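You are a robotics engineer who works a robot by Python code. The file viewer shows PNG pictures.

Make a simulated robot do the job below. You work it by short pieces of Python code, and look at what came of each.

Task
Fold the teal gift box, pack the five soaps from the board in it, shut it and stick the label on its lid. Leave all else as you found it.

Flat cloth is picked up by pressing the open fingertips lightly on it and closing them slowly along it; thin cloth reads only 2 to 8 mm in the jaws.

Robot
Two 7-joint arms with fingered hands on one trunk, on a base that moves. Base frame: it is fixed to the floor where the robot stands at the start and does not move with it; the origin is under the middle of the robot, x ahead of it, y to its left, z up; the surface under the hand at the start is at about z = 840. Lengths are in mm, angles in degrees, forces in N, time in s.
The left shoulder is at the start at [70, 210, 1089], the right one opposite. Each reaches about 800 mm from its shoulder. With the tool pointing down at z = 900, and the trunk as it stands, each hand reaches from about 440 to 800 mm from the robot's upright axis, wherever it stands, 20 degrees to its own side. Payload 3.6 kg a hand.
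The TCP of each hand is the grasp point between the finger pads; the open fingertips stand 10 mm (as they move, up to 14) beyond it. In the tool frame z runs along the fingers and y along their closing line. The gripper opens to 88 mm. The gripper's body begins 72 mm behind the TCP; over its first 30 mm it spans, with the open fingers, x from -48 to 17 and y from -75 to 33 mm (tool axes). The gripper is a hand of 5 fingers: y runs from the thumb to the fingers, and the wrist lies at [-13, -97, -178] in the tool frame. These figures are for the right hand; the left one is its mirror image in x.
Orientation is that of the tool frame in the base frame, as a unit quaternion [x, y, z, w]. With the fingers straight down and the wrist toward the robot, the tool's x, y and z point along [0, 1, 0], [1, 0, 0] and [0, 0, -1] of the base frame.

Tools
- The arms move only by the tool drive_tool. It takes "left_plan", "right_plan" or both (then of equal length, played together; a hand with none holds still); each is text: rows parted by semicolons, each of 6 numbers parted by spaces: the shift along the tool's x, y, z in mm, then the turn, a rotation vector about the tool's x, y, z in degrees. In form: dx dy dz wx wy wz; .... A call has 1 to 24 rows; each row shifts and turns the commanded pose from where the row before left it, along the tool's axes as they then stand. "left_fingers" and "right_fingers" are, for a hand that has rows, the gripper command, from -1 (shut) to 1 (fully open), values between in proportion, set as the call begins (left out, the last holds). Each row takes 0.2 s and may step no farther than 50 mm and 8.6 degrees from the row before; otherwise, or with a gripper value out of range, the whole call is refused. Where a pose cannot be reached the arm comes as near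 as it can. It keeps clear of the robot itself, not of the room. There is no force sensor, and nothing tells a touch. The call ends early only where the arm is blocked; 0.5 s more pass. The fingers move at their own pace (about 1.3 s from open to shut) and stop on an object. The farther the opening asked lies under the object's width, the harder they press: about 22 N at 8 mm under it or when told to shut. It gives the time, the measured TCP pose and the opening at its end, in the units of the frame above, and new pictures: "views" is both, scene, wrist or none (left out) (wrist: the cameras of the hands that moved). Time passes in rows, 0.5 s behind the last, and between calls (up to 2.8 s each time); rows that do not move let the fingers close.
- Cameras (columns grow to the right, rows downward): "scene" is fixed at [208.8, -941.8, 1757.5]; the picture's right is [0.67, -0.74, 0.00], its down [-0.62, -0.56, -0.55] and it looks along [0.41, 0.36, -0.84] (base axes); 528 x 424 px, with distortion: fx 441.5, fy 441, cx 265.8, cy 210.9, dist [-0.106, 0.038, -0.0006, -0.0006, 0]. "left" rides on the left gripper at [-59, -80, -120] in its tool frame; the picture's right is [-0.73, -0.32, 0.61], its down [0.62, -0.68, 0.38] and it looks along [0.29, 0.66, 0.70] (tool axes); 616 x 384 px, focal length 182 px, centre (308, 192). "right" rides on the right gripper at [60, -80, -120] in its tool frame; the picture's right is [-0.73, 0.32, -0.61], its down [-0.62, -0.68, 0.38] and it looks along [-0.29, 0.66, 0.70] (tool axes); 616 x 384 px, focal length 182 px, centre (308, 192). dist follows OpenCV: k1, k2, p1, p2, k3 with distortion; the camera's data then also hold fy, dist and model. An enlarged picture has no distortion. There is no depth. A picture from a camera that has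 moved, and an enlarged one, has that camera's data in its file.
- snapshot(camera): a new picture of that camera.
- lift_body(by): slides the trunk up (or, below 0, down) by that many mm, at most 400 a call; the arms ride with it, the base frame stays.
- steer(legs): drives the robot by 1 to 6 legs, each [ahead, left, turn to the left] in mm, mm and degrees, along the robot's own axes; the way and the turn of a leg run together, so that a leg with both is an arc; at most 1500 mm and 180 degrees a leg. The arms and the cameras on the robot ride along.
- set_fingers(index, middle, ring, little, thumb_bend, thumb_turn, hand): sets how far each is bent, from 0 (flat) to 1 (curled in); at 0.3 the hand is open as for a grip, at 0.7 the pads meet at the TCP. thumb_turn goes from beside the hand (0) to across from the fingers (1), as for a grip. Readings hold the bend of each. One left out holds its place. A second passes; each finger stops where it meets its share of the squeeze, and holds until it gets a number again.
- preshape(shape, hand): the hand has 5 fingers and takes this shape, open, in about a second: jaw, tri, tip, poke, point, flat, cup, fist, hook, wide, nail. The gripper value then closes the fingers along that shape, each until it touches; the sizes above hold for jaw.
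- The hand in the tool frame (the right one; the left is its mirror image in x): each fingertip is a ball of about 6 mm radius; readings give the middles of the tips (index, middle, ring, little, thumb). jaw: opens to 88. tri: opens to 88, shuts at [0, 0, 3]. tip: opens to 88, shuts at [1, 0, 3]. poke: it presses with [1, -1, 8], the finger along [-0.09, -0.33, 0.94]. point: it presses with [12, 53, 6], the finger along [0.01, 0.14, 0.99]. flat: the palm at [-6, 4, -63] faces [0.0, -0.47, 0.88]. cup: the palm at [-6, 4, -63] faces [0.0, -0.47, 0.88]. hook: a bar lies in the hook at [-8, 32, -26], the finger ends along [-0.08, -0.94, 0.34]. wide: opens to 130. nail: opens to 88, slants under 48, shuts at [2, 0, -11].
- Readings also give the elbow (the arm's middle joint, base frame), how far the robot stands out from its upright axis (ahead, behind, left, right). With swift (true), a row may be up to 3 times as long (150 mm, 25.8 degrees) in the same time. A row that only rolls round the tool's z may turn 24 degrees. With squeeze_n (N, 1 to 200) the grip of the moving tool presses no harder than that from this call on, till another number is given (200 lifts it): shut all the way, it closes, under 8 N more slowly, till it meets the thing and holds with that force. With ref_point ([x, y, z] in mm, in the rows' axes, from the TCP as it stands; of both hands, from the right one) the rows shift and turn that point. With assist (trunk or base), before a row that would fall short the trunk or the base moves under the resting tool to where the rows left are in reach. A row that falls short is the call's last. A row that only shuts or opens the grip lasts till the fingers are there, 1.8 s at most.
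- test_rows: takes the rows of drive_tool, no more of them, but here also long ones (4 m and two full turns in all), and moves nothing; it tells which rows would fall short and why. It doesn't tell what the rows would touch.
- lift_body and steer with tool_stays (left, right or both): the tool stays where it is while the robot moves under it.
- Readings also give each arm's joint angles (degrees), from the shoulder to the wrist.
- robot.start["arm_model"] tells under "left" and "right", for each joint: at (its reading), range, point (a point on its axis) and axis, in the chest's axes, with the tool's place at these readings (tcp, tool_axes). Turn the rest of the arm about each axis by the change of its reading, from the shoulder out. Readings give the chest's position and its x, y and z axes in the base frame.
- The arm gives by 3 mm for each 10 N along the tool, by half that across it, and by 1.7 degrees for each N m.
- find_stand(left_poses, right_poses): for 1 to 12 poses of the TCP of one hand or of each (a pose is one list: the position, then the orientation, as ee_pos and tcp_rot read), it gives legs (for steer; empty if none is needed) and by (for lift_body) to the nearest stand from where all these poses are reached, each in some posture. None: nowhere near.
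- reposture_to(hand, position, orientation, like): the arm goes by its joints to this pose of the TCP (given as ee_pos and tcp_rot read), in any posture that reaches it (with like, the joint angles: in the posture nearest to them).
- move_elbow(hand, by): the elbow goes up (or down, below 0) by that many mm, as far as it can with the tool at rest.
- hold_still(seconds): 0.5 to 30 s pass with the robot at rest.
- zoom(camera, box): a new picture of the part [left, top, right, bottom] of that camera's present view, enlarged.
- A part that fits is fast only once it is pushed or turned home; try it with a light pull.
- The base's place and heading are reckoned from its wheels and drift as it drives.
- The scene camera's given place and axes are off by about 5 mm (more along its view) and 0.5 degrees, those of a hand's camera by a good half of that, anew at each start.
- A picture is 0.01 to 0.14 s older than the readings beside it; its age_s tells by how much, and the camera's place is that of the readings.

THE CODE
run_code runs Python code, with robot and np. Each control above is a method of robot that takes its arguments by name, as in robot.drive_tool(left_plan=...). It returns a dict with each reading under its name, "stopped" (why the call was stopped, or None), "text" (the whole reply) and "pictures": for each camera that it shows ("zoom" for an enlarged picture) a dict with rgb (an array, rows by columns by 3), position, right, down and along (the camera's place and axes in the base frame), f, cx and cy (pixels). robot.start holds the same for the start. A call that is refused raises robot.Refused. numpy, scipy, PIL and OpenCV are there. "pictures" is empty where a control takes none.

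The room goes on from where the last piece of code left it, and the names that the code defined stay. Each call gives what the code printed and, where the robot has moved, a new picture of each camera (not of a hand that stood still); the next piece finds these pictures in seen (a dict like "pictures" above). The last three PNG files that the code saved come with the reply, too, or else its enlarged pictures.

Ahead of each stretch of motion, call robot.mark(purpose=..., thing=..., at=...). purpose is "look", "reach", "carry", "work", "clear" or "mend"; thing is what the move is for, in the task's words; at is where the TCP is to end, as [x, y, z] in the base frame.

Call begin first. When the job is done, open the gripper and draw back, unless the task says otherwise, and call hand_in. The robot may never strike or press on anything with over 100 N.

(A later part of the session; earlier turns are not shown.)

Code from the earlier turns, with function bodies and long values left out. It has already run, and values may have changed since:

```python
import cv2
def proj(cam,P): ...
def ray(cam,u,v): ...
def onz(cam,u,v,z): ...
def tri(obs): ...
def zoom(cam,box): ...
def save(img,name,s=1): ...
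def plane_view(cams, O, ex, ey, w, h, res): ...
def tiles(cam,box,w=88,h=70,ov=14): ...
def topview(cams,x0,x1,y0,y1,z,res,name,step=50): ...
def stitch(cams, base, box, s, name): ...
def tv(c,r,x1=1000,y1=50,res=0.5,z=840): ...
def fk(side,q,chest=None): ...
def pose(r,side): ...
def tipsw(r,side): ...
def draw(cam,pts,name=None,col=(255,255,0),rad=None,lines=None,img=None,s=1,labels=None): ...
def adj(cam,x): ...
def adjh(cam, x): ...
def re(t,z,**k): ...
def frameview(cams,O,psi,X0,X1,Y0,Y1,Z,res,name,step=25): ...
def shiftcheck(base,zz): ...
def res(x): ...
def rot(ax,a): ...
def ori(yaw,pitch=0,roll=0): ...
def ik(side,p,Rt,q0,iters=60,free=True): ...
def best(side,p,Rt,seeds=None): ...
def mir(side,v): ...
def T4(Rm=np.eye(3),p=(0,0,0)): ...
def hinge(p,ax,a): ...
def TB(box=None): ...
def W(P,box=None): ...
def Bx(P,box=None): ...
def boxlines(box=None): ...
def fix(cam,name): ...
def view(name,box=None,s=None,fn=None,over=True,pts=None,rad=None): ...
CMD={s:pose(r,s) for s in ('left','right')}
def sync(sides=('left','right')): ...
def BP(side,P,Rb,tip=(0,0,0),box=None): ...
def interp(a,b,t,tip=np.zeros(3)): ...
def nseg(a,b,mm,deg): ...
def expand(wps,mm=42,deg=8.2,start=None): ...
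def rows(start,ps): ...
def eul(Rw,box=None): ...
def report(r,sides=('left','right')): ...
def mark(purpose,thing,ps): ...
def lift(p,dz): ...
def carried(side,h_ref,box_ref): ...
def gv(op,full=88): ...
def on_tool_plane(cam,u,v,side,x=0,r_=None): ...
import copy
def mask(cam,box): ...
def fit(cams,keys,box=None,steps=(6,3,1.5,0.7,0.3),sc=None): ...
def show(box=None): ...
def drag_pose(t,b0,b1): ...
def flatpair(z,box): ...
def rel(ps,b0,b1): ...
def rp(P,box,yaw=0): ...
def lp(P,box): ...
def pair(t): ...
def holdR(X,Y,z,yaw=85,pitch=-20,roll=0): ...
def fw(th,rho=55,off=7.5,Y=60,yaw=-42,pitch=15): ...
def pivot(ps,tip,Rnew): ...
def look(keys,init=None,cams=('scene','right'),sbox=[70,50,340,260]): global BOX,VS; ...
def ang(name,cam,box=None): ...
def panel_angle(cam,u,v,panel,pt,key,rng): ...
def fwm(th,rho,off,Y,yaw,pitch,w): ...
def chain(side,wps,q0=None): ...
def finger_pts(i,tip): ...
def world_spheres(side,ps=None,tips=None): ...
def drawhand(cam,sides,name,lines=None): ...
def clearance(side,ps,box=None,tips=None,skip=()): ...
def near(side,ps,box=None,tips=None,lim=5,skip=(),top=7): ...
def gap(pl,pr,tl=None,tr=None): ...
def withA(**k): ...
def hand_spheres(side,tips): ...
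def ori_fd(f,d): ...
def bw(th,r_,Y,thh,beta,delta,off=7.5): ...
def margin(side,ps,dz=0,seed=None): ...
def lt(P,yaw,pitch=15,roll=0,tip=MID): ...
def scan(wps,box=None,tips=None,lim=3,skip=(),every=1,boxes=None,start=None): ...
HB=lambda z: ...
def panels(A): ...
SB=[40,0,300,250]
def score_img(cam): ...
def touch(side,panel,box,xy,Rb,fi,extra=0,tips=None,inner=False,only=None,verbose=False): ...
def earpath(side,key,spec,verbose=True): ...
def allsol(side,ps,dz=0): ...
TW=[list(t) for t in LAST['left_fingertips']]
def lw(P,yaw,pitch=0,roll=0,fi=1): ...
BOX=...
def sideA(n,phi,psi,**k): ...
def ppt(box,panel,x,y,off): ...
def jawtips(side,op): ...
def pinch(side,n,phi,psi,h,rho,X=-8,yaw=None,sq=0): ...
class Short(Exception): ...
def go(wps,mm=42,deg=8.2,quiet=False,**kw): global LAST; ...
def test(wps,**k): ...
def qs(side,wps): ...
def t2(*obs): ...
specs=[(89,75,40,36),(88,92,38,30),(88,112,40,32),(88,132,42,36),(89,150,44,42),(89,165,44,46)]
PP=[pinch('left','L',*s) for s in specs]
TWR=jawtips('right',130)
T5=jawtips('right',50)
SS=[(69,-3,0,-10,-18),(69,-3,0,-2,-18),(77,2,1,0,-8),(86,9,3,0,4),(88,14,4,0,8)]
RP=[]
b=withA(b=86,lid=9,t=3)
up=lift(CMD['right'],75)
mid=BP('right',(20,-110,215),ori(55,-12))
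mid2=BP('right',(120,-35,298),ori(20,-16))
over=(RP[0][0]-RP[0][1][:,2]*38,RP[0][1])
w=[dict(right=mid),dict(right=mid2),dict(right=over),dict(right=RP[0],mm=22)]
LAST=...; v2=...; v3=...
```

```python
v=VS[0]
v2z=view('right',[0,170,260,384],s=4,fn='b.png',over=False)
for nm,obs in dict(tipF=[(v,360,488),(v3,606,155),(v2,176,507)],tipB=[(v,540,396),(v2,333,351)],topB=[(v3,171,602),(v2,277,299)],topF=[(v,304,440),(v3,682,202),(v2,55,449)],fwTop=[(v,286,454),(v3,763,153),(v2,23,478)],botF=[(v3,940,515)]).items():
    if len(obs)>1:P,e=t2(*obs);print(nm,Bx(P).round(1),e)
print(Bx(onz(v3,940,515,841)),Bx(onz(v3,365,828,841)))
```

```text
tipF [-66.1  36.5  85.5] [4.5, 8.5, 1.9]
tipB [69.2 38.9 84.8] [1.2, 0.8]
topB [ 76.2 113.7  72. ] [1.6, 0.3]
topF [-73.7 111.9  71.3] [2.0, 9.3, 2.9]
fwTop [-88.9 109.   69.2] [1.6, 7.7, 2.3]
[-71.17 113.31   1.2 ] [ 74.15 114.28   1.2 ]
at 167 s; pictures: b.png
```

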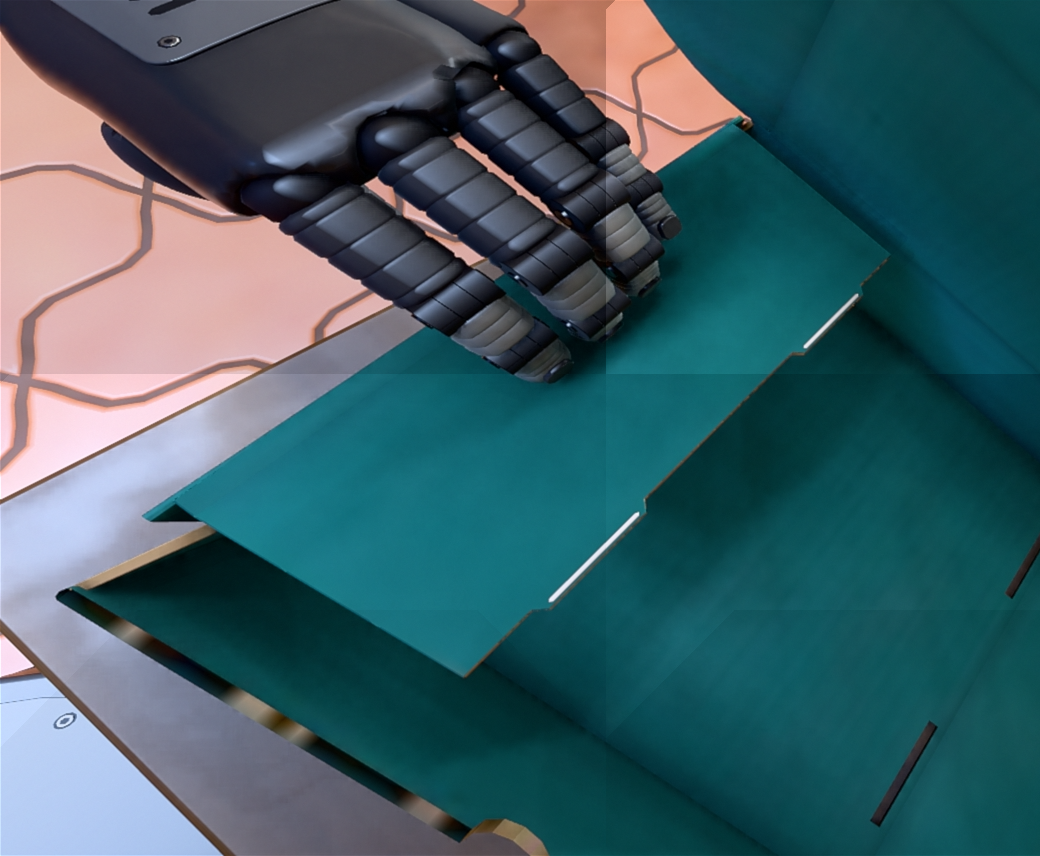

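```python
BOX['A'].update(oL=90,sL=40,iL=40,efL=100,ebL=95,f=77.5)
B1=copy.deepcopy(BOX);BOX['A'].update(efL=90,ebL=90)
specs=[(88,100,39,31),(88,120,41,34),(88,138,42,38),(89,155,44,42),(89,168,44,44)]
PP=[pinch('left','L',*s) for s in specs]
for s,p in zip(specs,PP):
    print(s,Bx(p[0][0]).round(),round(p[1]),round(p[2]),near('left',p[0],p[3],jawtips('left',p[1]),lim=12,skip=('efL','ebL')))
mark('work','left inner wall of the teal gift box',PP[1][0])
r=go([dict(left=PP[0][0],n=2),dict(left=PP[1][0],n=3)],left_fingers=gv(42,130))
v=view('scene',[100,70,190,140],s=6,fn='a.png',over=False)
v2=view('right',[0,170,260,384],s=4,fn='b.png',over=False)
v3=view('left',[200,120,480,360],s=4,fn='c.png',over=False)
```

```text
(88, 100, 39, 31) [ -8. 101.  62.] 48 42 middletip/iL -1, indextip/iL -0, thumbtip/oL 1, ringtip/iL 1, littletip/iL 10
(88, 120, 41, 34) [-8. 99. 57.] 41 28 middletip/iL -1, indextip/iL -0, thumbtip/oL 1, ringtip/iL 1, littletip/iL 8
(88, 138, 42, 38) [ -8. 100.  51.] 35 13 middletip/iL -1, indextip/iL -0, thumbtip/oL 1, ringtip/iL 1, littletip/iL 5
(89, 155, 44, 42) [ -8. 101.  45.] 28 -8 middletip/iL -1, indextip/iL -0, thumbtip/oL 0, ringtip/iL 1, littletip/iL 5, thumb1/oL 9, thumb1/sL 10
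(89, 168, 44, 44) [ -8. 105.  41.] 22 -22 middletip/iL -1, indextip/iL -0, thumbtip/oL 0, ringtip/iL 1, thumb1/oL 2, thumb1/sL 4, littletip/iL 5
left t 168.3 tcpB [ -7.7 101.8  66.5] ypr [-89.   29.7   0.2] err [0.4 2.3 9.8] 1.5deg open 43.4 
  q [60.6, 59.0, -94.6, 102.4, -26.5, 28.7, 80.1] elbowB [-160.  476.  305.] bend [0.5, 0.49, 0.51, 0.51, 0.51, 1.0] 
  tips [[-4.8, 28.0, 3.8], [9.3, 28.6, 3.2], [23.1, 27.7, 0.2], [34.3, 28.9, -10.3], [0.4, -28.1, 2.8]] 
  tipsB [[-12.0, 75.5, 77.0], [2.1, 75.5, 77.9], [15.8, 78.0, 80.1], [26.9, 82.4, 89.8], [-7.6, 124.8, 50.2]]
at 168 s; pictures: scene, left, a.png, b.png, c.png
```

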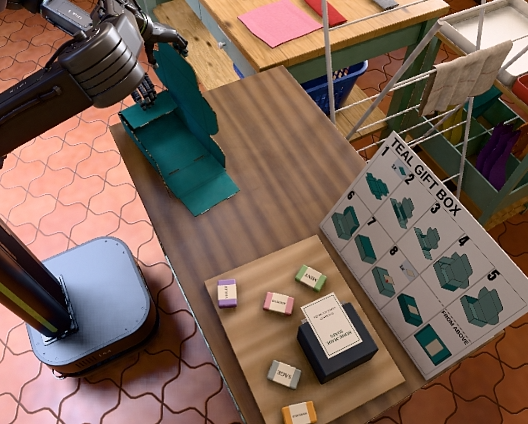

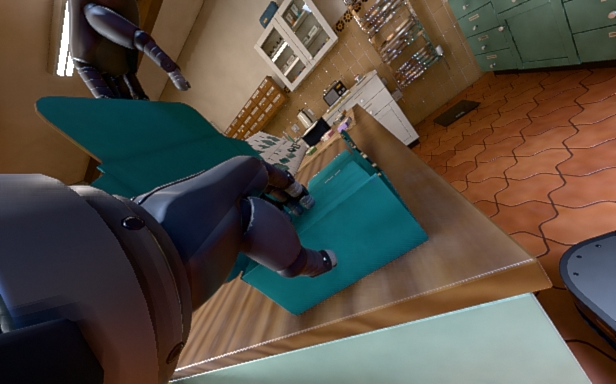

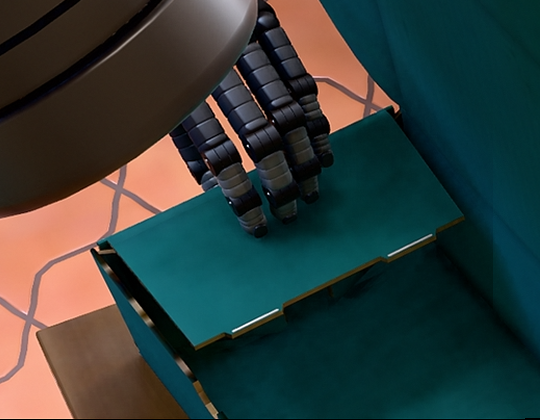

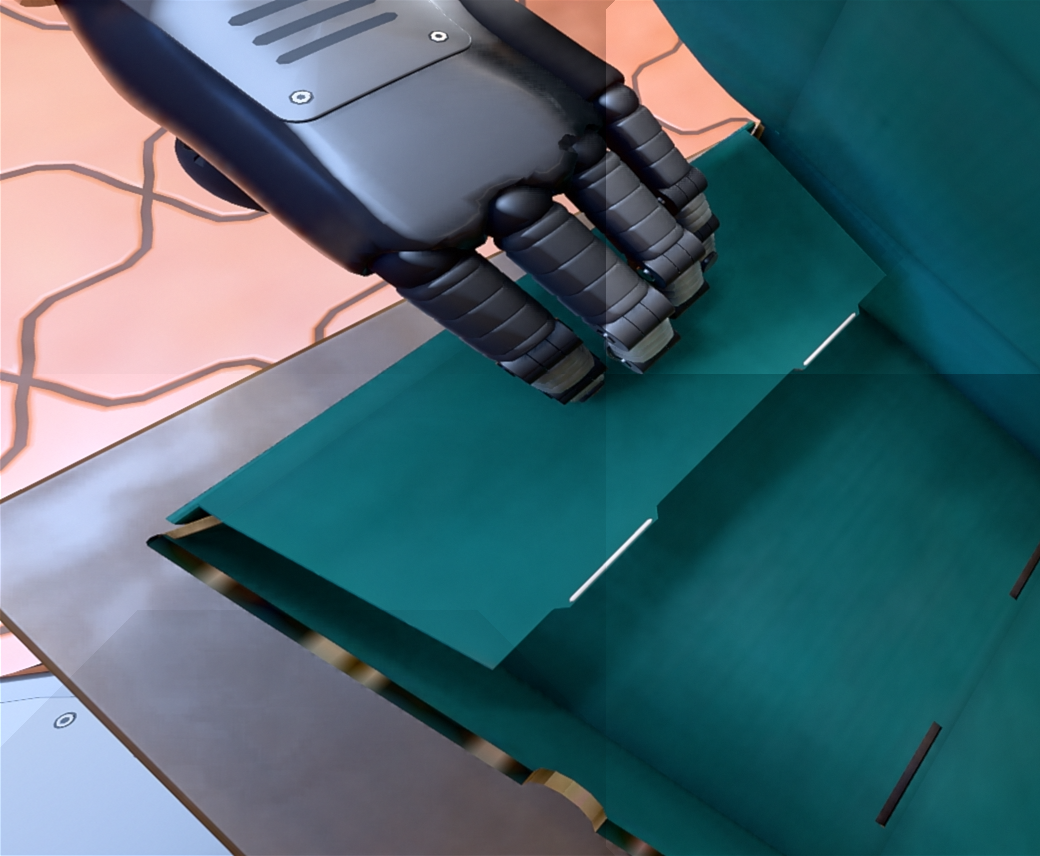

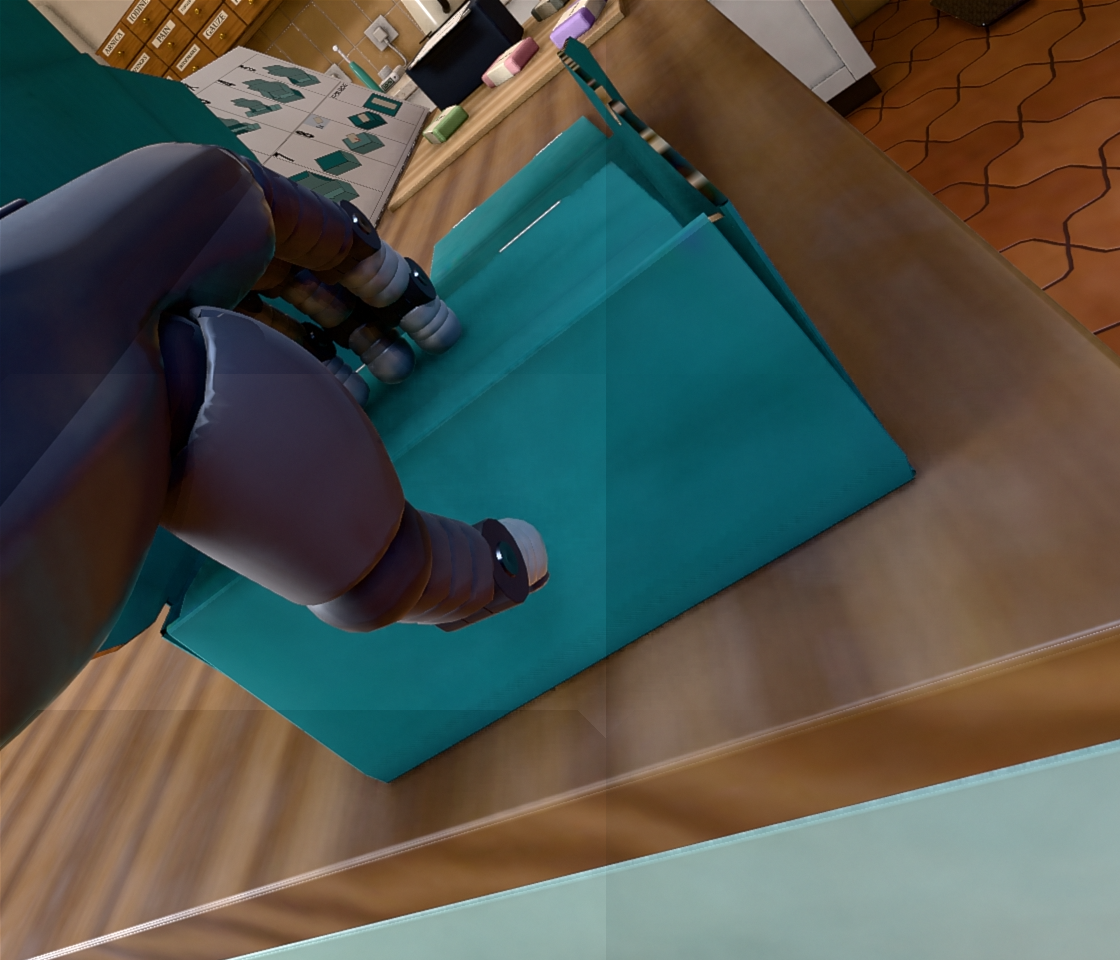

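```python
for nm,obs in dict(tipF=[(v,195,348),(v3,611,162),(v2,494,668)],tipB=[(v,464,218),(v2,886,274)],topB=[(v3,165,633),(v2,752,123),(v,386,107)],topF=[(v,98,243),(v3,707,213),(v2,168,521)],fwTop=[(v,91,250),(v3,730,203),(v2,147,542)]).items():
    P,e=t2(*obs);print(nm,Bx(P).round(1),e)
from PIL import Image
def bright(v,fn,g=0.5,crop=None,s=1):
    im=(255*(v['rgb']/255.)**g).astype(np.uint8)
    if crop: im=im[crop[1]:crop[3],crop[0]:crop[2]]
    im=cv2.resize(im,None,fx=s,fy=s,interpolation=cv2.INTER_CUBIC);Image.fromarray(im).save(fn)
bright(v,'a.png',0.45,(150,200,480,420),3)
for e in (90,100,110,120,130):
    b=withA(f=86,b=86,efL=e,ebL=e)
    print(e,[(proj(v,W(ppt(b,k,sx*76.5,175,0)))[0]-[150,200]).round()*3 for k,sx in (('efL',-1),('ebL',1))])
```

```text
tipF [-67.1  32.2  64.5] [1.9, 2.4, 0.9]
tipB [69.5 33.1 63. ] [3.2, 3.9]
topB [ 74.8 109.4  72. ] [7.4, 4.7, 5.3]
topF [-74.8 108.   72. ] [1.0, 1.6, 2.0]
fwTop [-78.9 107.2  70.6] [0.7, 2.1, 2.1]
90 [array([330., 234.]), array([429., 186.])]
100 [array([360., 279.]), array([471., 225.])]
110 [array([375., 330.]), array([519., 258.])]
120 [array([381., 381.]), array([579., 285.])]
130 [array([372., 438.]), array([645., 303.])]
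at 168 s; pictures: a.png
```

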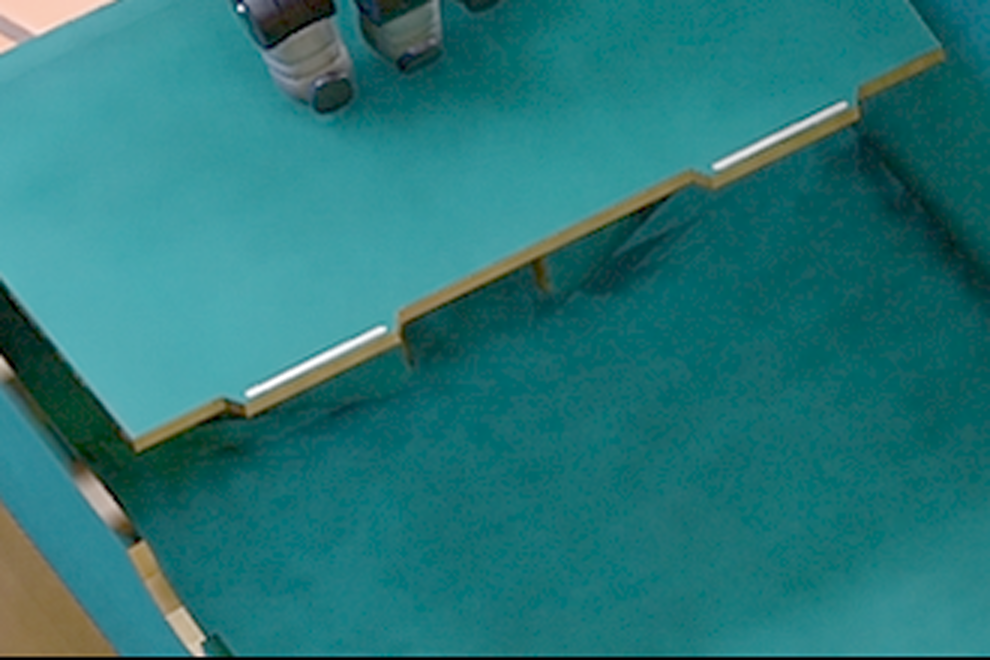

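```python
BOX['A'].update(f=86,b=85,efL=90,ebL=90)
specs=[(86,96,46,27),(87,115,46,27),(88,135,46,28),(89,152,46,30),(89,168,46,32)]
PP=[pinch('left','L',*s) for s in specs]
for s,p in zip(specs,PP):
    print(s,Bx(p[0][0]).round(1),round(p[1]),round(p[2]),'tips',Bx(p[0][0]+np.array(jawtips('left',p[1]))@p[0][1].T)[[1,4]].round().tolist(),near('left',p[0],p[3],jawtips('left',p[1]),lim=8,skip=('efL','ebL')))
print(Bx(CMD['left'][0]))
# keep pitch 30, lift and draw outward
p=(CMD['left'][0]+TB()[:3,:3]@np.array([0,6.5,11]),CMD['left'][1])
mark('mend','left inner wall of the teal gift box',p)
r=go([dict(left=(CMD['left'][0]+TB()[:3,:3]@np.array([0,1.5,8]),CMD['left'][1])),dict(left=p,n=2)],left_fingers=gv(37,130))
v=view('scene',[100,70,190,140],s=6,over=False);bright(v,'a.png',0.55,None,2)
v2=view('right',[0,170,260,384],s=4,fn='b.png',over=False)
v3=view('left',[200,120,480,360],s=4,fn='c.png',over=False)
```

```text
(86, 96, 46, 27) [ -8.  105.7  67.2] 42 44 tips [[1.0, 84.0, 84.0], [-8.0, 124.0, 47.0]] middletip/iL -1, indextip/iL -0, thumbtip/oL 1, ringtip/iL 1
(87, 115, 46, 27) [ -8.  103.7  62.3] 37 33 tips [[1.0, 82.0, 73.0], [-8.0, 123.0, 48.0]] middletip/iL -1, indextip/iL -0, thumbtip/oL 1, ringtip/iL 1, littletip/iL 6
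(88, 135, 46, 28) [ -8.  103.1  56.8] 30 21 tips [[1.0, 83.0, 61.0], [-8.0, 122.0, 48.0]] middletip/iL -1, indextip/iL -0, thumbtip/oL 1, ringtip/iL 1, littletip/iL 4
(89, 152, 46, 30) [ -8.  103.8  52. ] 24 8 tips [[1.0, 86.0, 51.0], [-8.0, 121.0, 48.0]] middletip/iL -1, indextip/iL -0, ringtip/iL 0, thumbtip/oL 1, littletip/iL 2
(89, 168, 46, 32) [ -8.  106.5  48.1] 17 -6 tips [[1.0, 92.0, 44.0], [-8.0, 121.0, 48.0]] middletip/iL -1, indextip/iL -0, ringtip/iL 0, thumbtip/oL 0, littletip/iL 2
[-8.02 99.49 56.71]
left t 169.6 tcpB [ -9.  105.7  70.5] ypr [-89.2  28.5  -0. ] err [-1.  -0.3  2.8] 0.4deg open 37.4 
  q [62.6, 60.5, -96.1, 104.1, -27.8, 28.5, 82.3] elbowB [-163.  484.  314.] bend [0.54, 0.52, 0.53, 0.53, 0.54, 1.0] 
  tips [[-5.0, 24.3, 3.3], [9.7, 25.9, 4.0], [22.7, 24.8, 0.2], [34.9, 25.7, -9.5], [0.3, -26.0, 2.9]] 
  tipsB [[-13.6, 82.7, 79.2], [1.1, 81.2, 79.3], [14.0, 84.2, 82.1], [26.2, 88.2, 91.1], [-9.0, 127.2, 55.5]]
at 170 s; pictures: scene, left, a.png, b.png, c.png
```

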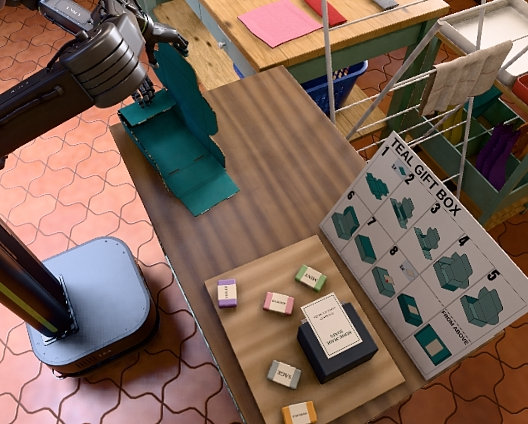

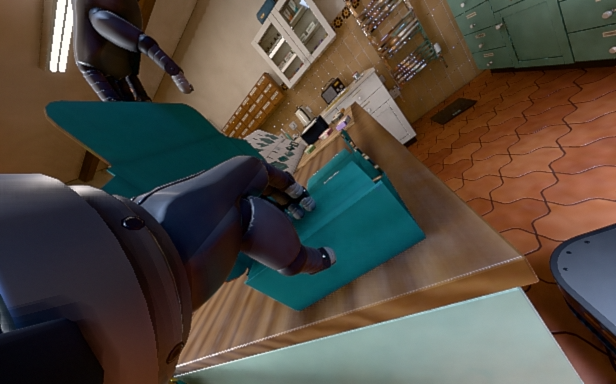

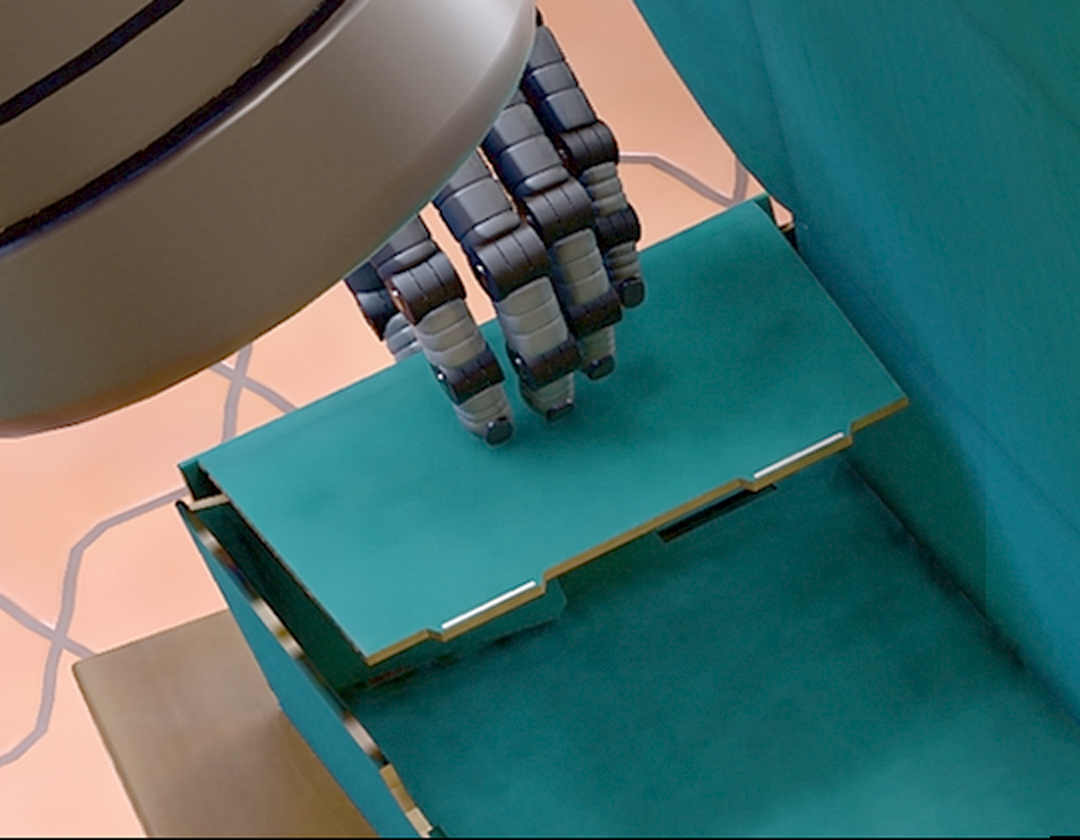

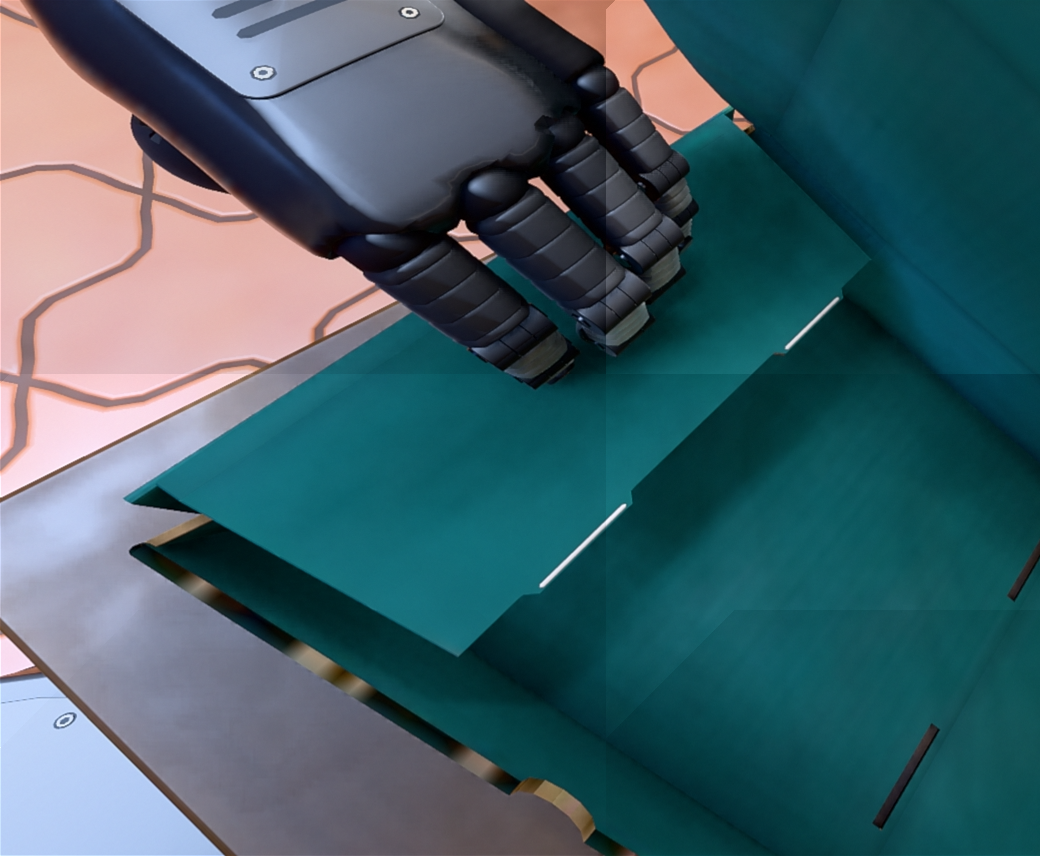

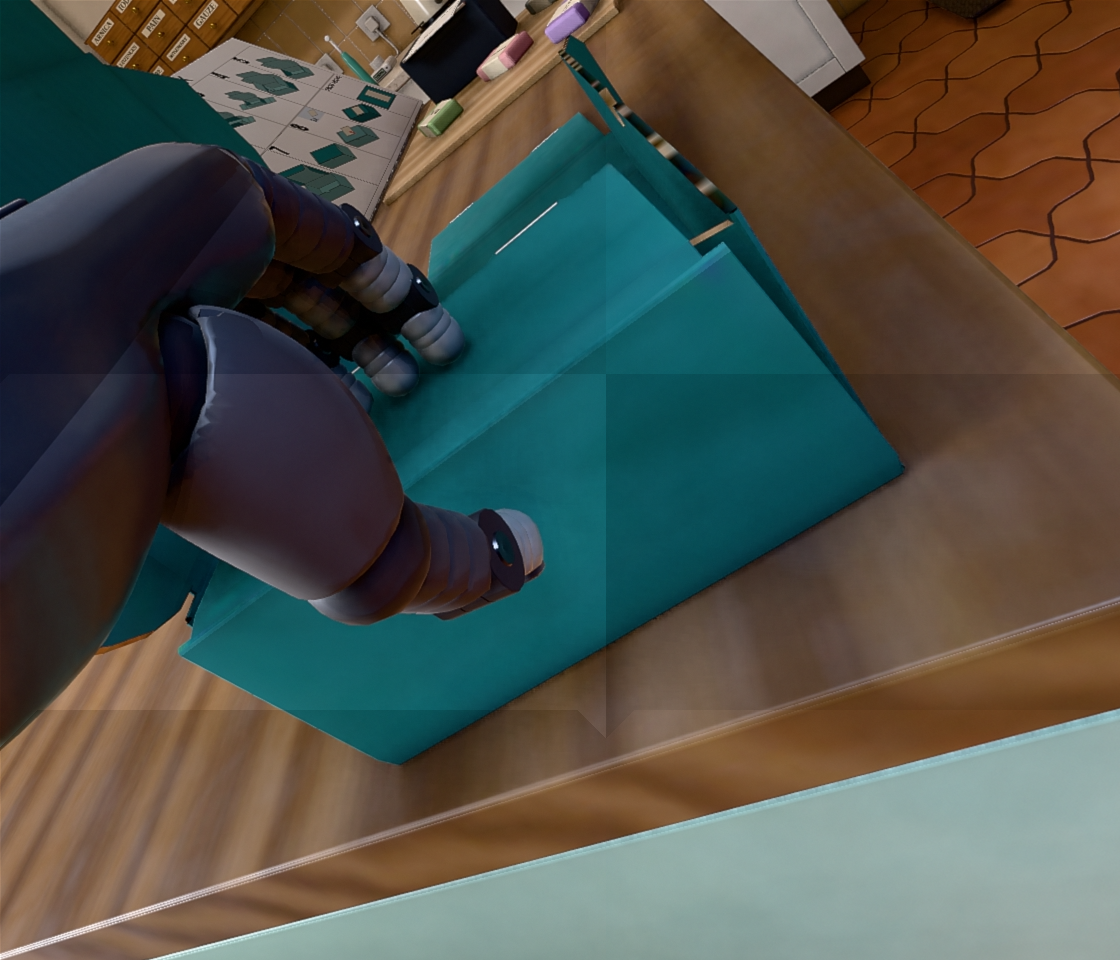

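```python
p=(CMD['left'][0]+TB()[:3,:3]@np.array([0,-1.5,8.5]),CMD['left'][1])
mark('mend','left inner wall of the teal gift box',p)
r=go([dict(left=p,n=2)])
v=view('scene',[100,70,190,140],s=6,over=False);bright(v,'a.png',0.55,None,2)
v2=view('right',[0,170,260,384],s=4,fn='b.png',over=False)
v3=view('left',[200,120,480,360],s=4,fn='c.png',over=False)
for e in (90,100,110):
    b=withA(f=80,b=86,efL=e,ebL=e)
    print(e,[(proj(v,W(ppt(b,k,sx*76.5,175,0)))[0]*2).round() for k,sx in (('efL',-1),('ebL',1))])
```

```text
left t 170.7 tcpB [ -8.7 107.2  75.8] ypr [-89.1  28.4  -0.1] err [-0.7  2.7 -0.4] 0.2deg open 35.4 
  q [64.0, 60.9, -96.8, 105.2, -28.5, 28.1, 83.9] elbowB [-159.  482.  320.] bend [0.54, 0.56, 0.53, 0.53, 0.54, 1.0] 
  tips [[-5.0, 24.3, 3.3], [9.4, 22.3, 2.4], [22.7, 24.8, 0.2], [34.9, 25.7, -9.5], [0.3, -26.0, 2.9]] 
  tipsB [[-13.3, 84.2, 84.5], [1.1, 86.6, 84.3], [14.4, 85.7, 87.4], [26.5, 89.7, 96.3], [-8.8, 128.7, 60.9]]
90 [array([510., 538.]), array([587., 524.])]
100 [array([529., 568.]), array([613., 550.])]
110 [array([540., 602.]), array([647., 572.])]
at 171 s; pictures: scene, left, a.png, b.png, c.png
```

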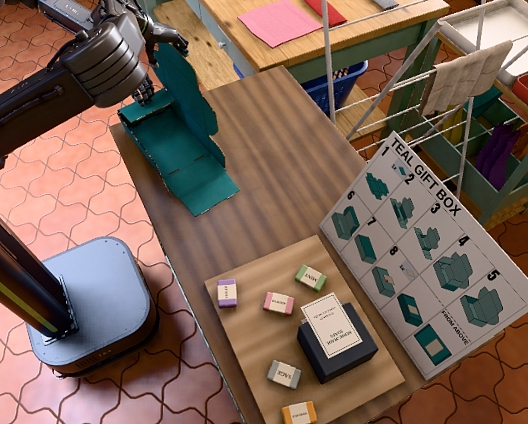

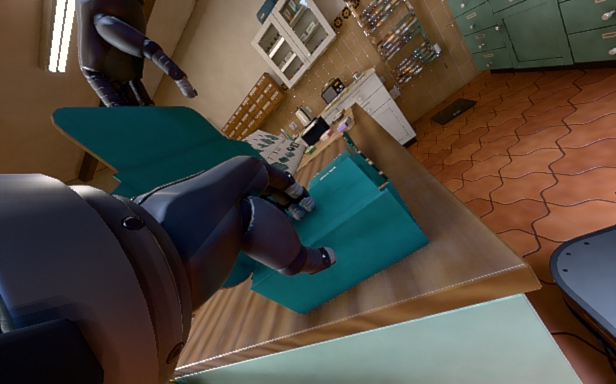

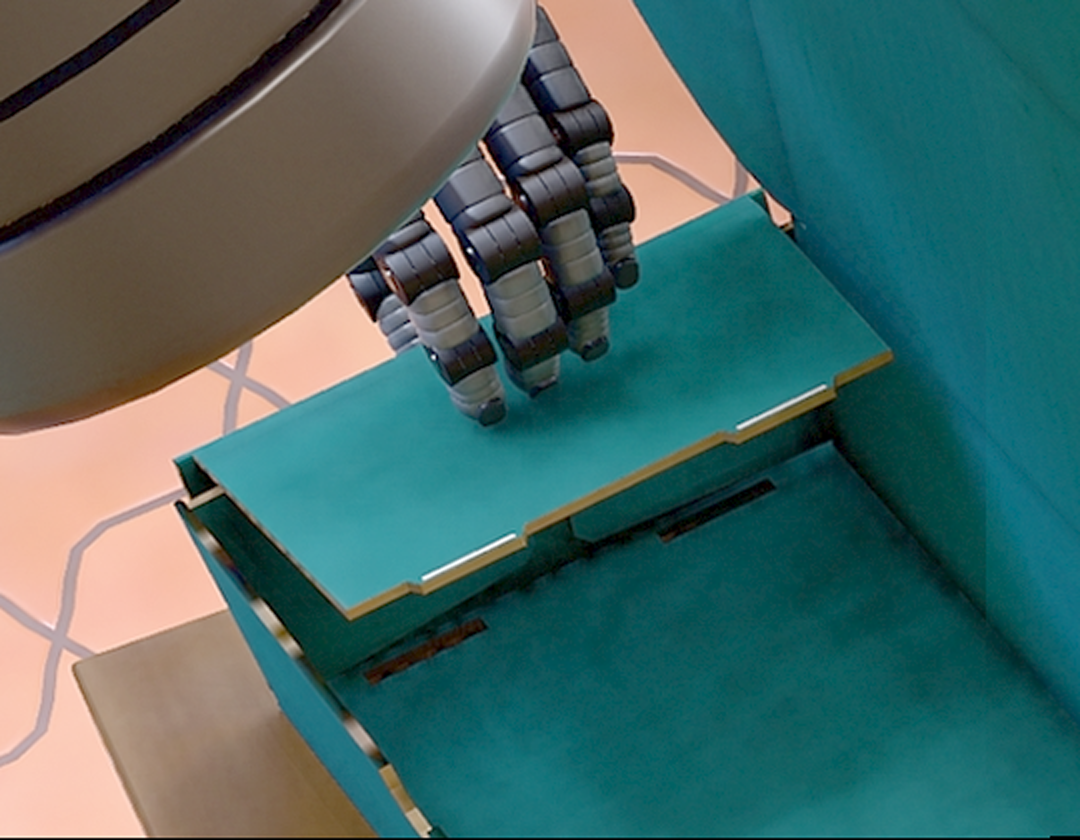

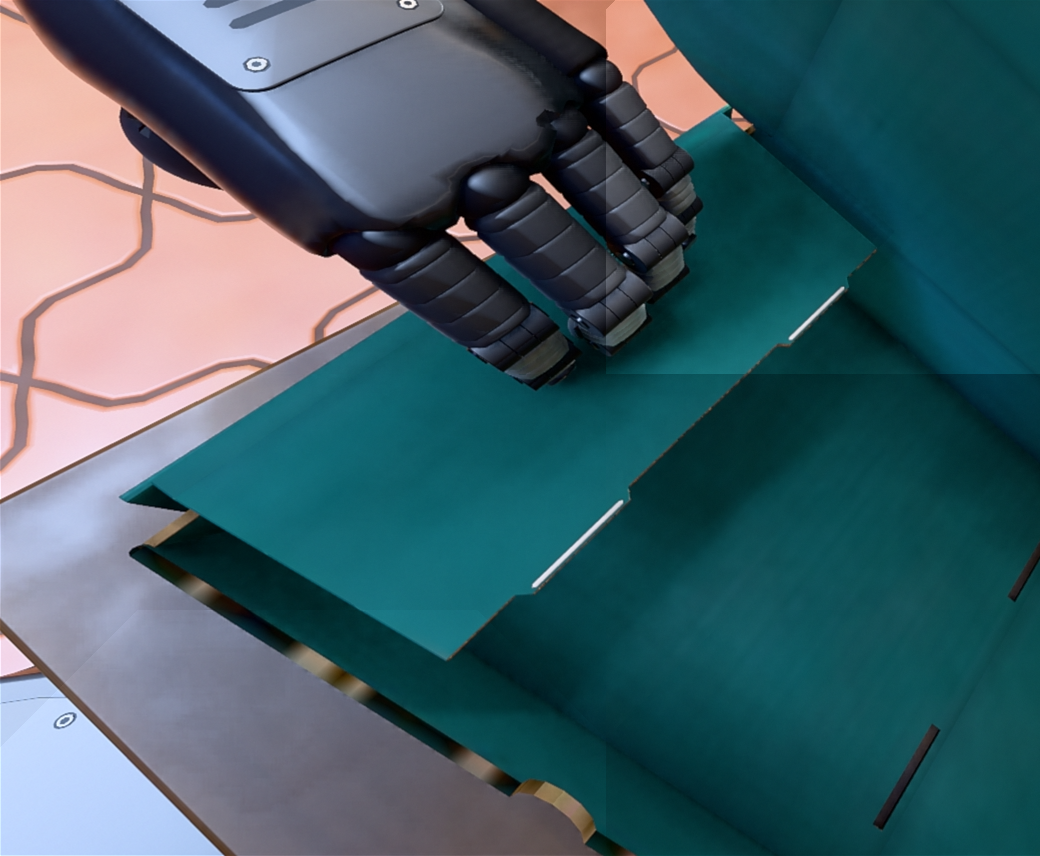

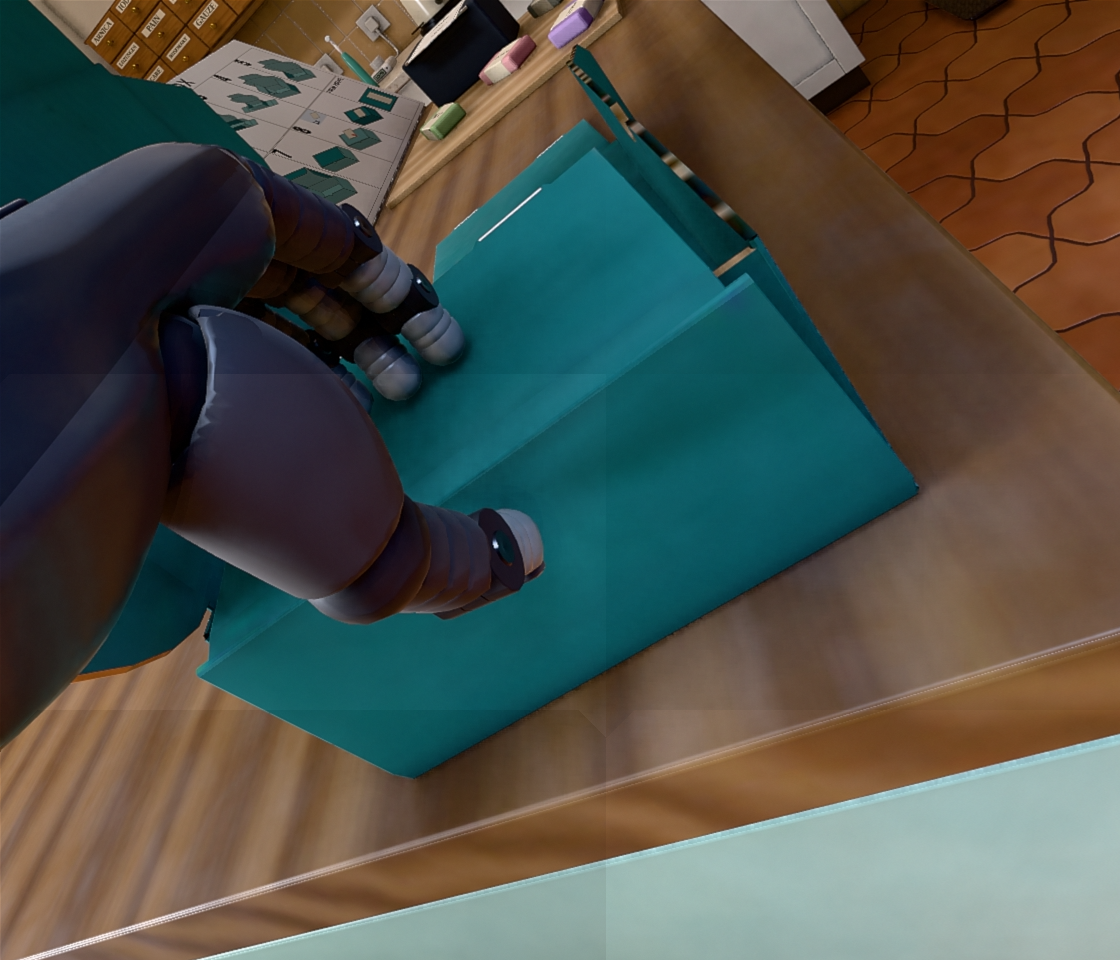

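```python
for nm,obs in dict(tipF=[(v,348/2,610/2),(v3,594,148),(v2,448,660)],tipB=[(v,892/2,352/2),(v2,876,252)],topB=[(v3,197,673),(v2,729,108),(v,760/2,190/2)],topF=[(v,174/2,461/2),(v3,748,274),(v2,120,497)],fwTop=[(v,177/2,505/2),(v3,757,235),(v2,130,552)]).items():
    P,e=t2(*obs);print(nm,Bx(P).round(1),e)
print(Bx(onz(v,367/2,678/2,842.8)),Bx(onz(v,484/2,622/2,842.8)),Bx(onz(v,660/2,538/2,842.8)),Bx(onz(v,773/2,483/2,842.8)))
for a in ((84,86,44,27),(85,100,44,27),(86,115,44,27),(87,130,44,27),(88,145,44,28),(89,160,44,29),(89.5,172,44,30)):
    p=pinch('left','L',*a);print(a,Bx(p[0][0]).round(1),round(p[1]),round(p[2]),'tips',Bx(p[0][0]+np.array(jawtips('left',p[1]))@p[0][1].T)[[1,4]].round().tolist(),near('left',p[0],p[3],jawtips('left',p[1]),lim=8,skip=('efL','ebL')))
```

```text
tipF [-67.  42.  83.] [2.5, 4.4, 2.4]
tipB [68.1 42.  81.7] [1.2, 1.4]
topB [ 75.2 117.7  72. ] [4.9, 1.7, 2.5]
topF [-74.5 117.7  72.7] [2.7, 6.9, 3.6]
fwTop [-80.1 106.7  71.2] [2.5, 5.7, 5.6]
[-54.84 102.26   3.  ] [-24.22 102.02   3.  ] [ 22.73 101.59   3.  ] [ 53.64 101.62   3.  ]
(84, 86, 44, 27) [ -8.  109.2  68.7] 46 53 tips [[1.0, 89.0, 90.0], [-8.0, 125.0, 45.0]] middletip/iL -1, indextip/iL -0, thumbtip/oL 1, ringtip/iL 2
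(85, 100, 44, 27) [ -8.  106.5  65.3] 42 45 tips [[1.0, 85.0, 82.0], [-8.0, 125.0, 45.0]] middletip/iL -1, indextip/iL -0, thumbtip/oL 1, ringtip/iL 1
(86, 115, 44, 27) [ -8.  104.8  61.3] 38 36 tips [[1.0, 83.0, 74.0], [-8.0, 124.0, 45.0]] middletip/iL -1, indextip/iL -0, thumbtip/oL 1, ringtip/iL 1, littletip/iL 5
(87, 130, 44, 27) [ -8.  104.2  57.4] 32 28 tips [[1.0, 83.0, 65.0], [-8.0, 123.0, 46.0]] middletip/iL -1, indextip/iL -0, ringtip/iL 1, thumbtip/oL 1, littletip/iL 4
(88, 145, 44, 28) [ -8.  104.3  53.4] 27 18 tips [[1.0, 85.0, 57.0], [-8.0, 122.0, 46.0]] middletip/iL -1, indextip/iL -0, ringtip/iL 0, thumbtip/oL 1, littletip/iL 2
(89, 160, 44, 29) [ -8.  105.6  49.8] 20 8 tips [[1.0, 89.0, 49.0], [-8.0, 121.0, 46.0]] middletip/iL -0, indextip/iL 0, ringtip/iL 0, littletip/iL 1, thumbtip/oL 1
(89.5, 172, 44, 30) [ -8.  107.5  47.4] 15 -1 tips [[1.0, 94.0, 44.0], [-8.0, 121.0, 46.0]] littletip/iL -0, middletip/iL -0, ringtip/iL -0, indextip/iL -0, thumbtip/oL 0, littletip/oL 7
at 171 s; pictures: none, as the robot has not moved
```

```python
BOX['A'].update(oL=84,sL=45,iL=44,f=84,efL=91,ebL=89)
VS=[view('scene',SB,s=4),view('right',s=1.5)]
BOX=fit(VS,['x','y','psi','b','lid','t','f'],box=BOX);show()
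tm=np.array(LAST['left_fingertips'][1]);print('tip now',Bx(tipsw(LAST,'left'))[[1,4]].round(1))
for a in ((84,90,44,26),(84.5,105,44,26),(85,120,44,26),(86,135,44,26)):
    b=sideA('L',a[0],a[1]);print(a,ppt(b,'iL',1,190+a[3],8).round(1))
```

```text
a 131.4 b -134.4 rel.psi 8.5 {'f': 84.5, 'efL': 91, 'efR': -11, 'b': 85, 'lid': 7.5, 'wL': 13, 'wR': 1, 'ebL': 89, 'ebR': -1, 'oL': 84, 'sL': 45, 'iL': 44, 't': -4.0}
tip now [[ -0.8  87.8  84.3]
 [-10.7 129.9  60.9]]
(84, 90, 44, 26) [ 1.  90.1 88.4]
(84.5, 105, 44, 26) [ 1.  87.  80.7]
(85, 120, 44, 26) [ 1.  85.9 72.7]
(86, 135, 44, 26) [ 1.  86.4 64.7]
at 171 s; pictures: 1026_zoom.png, 1027_zoom.png, 1028_zoom.png
```

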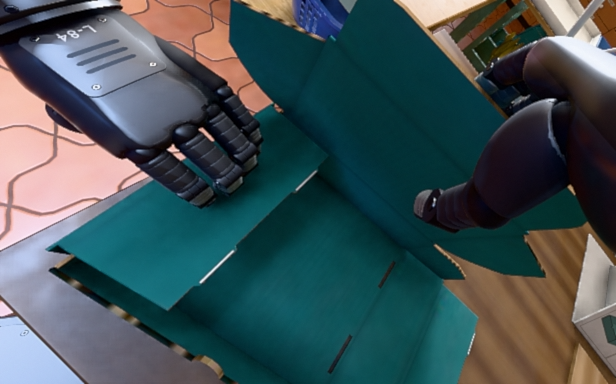

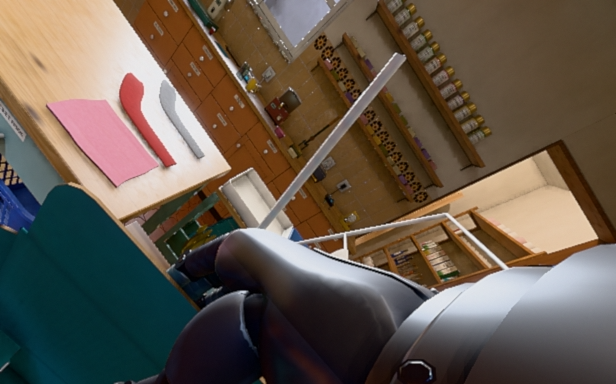

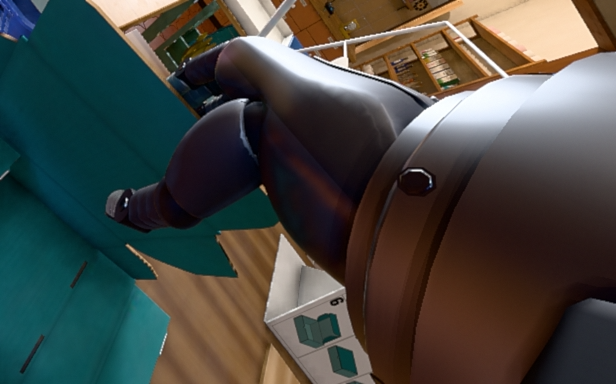

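```python
D=lambda s,d:(CMD[s][0]+TB()[:3,:3]@np.array(d,float),CMD[s][1])
w=[dict(left=D('left',(0,-0.5,-9))),dict(left=D('left',(0,-1,-17))),dict(left=D('left',(0,-0.5,-24)))]
mark('work','left inner wall of the teal gift box',w[-1]['left'])
r=go(w)
v=view('scene',[100,70,190,140],s=6,over=False);bright(v,'a.png',0.55,None,2)
v2=view('right',[0,170,260,384],s=4,fn='b.png',over=False)
v3=view('left',[200,120,480,360],s=4,fn='c.png',over=False)
```

```text
left t 172.2 tcpB [-10.9 105.4  55.3] ypr [-88.9  28.6  -0.2] err [-1.   0.3  3.1] 0.5deg open 38.2 
  q [60.0, 59.1, -95.1, 101.9, -27.0, 28.7, 79.8] elbowB [-164.  480.  306.] bend [0.53, 0.52, 0.53, 0.53, 0.54, 1.0] 
  tips [[-4.9, 25.0, 2.6], [8.8, 26.3, 3.0], [22.7, 24.8, 0.2], [34.9, 25.7, -9.5], [0.3, -26.0, 2.9]] 
  tipsB [[-15.3, 82.2, 65.0], [-1.6, 81.1, 65.2], [12.3, 84.0, 66.9], [24.4, 88.1, 75.8], [-11.0, 126.9, 40.3]]
at 172 s; pictures: scene, left, a.png, b.png, c.png
```

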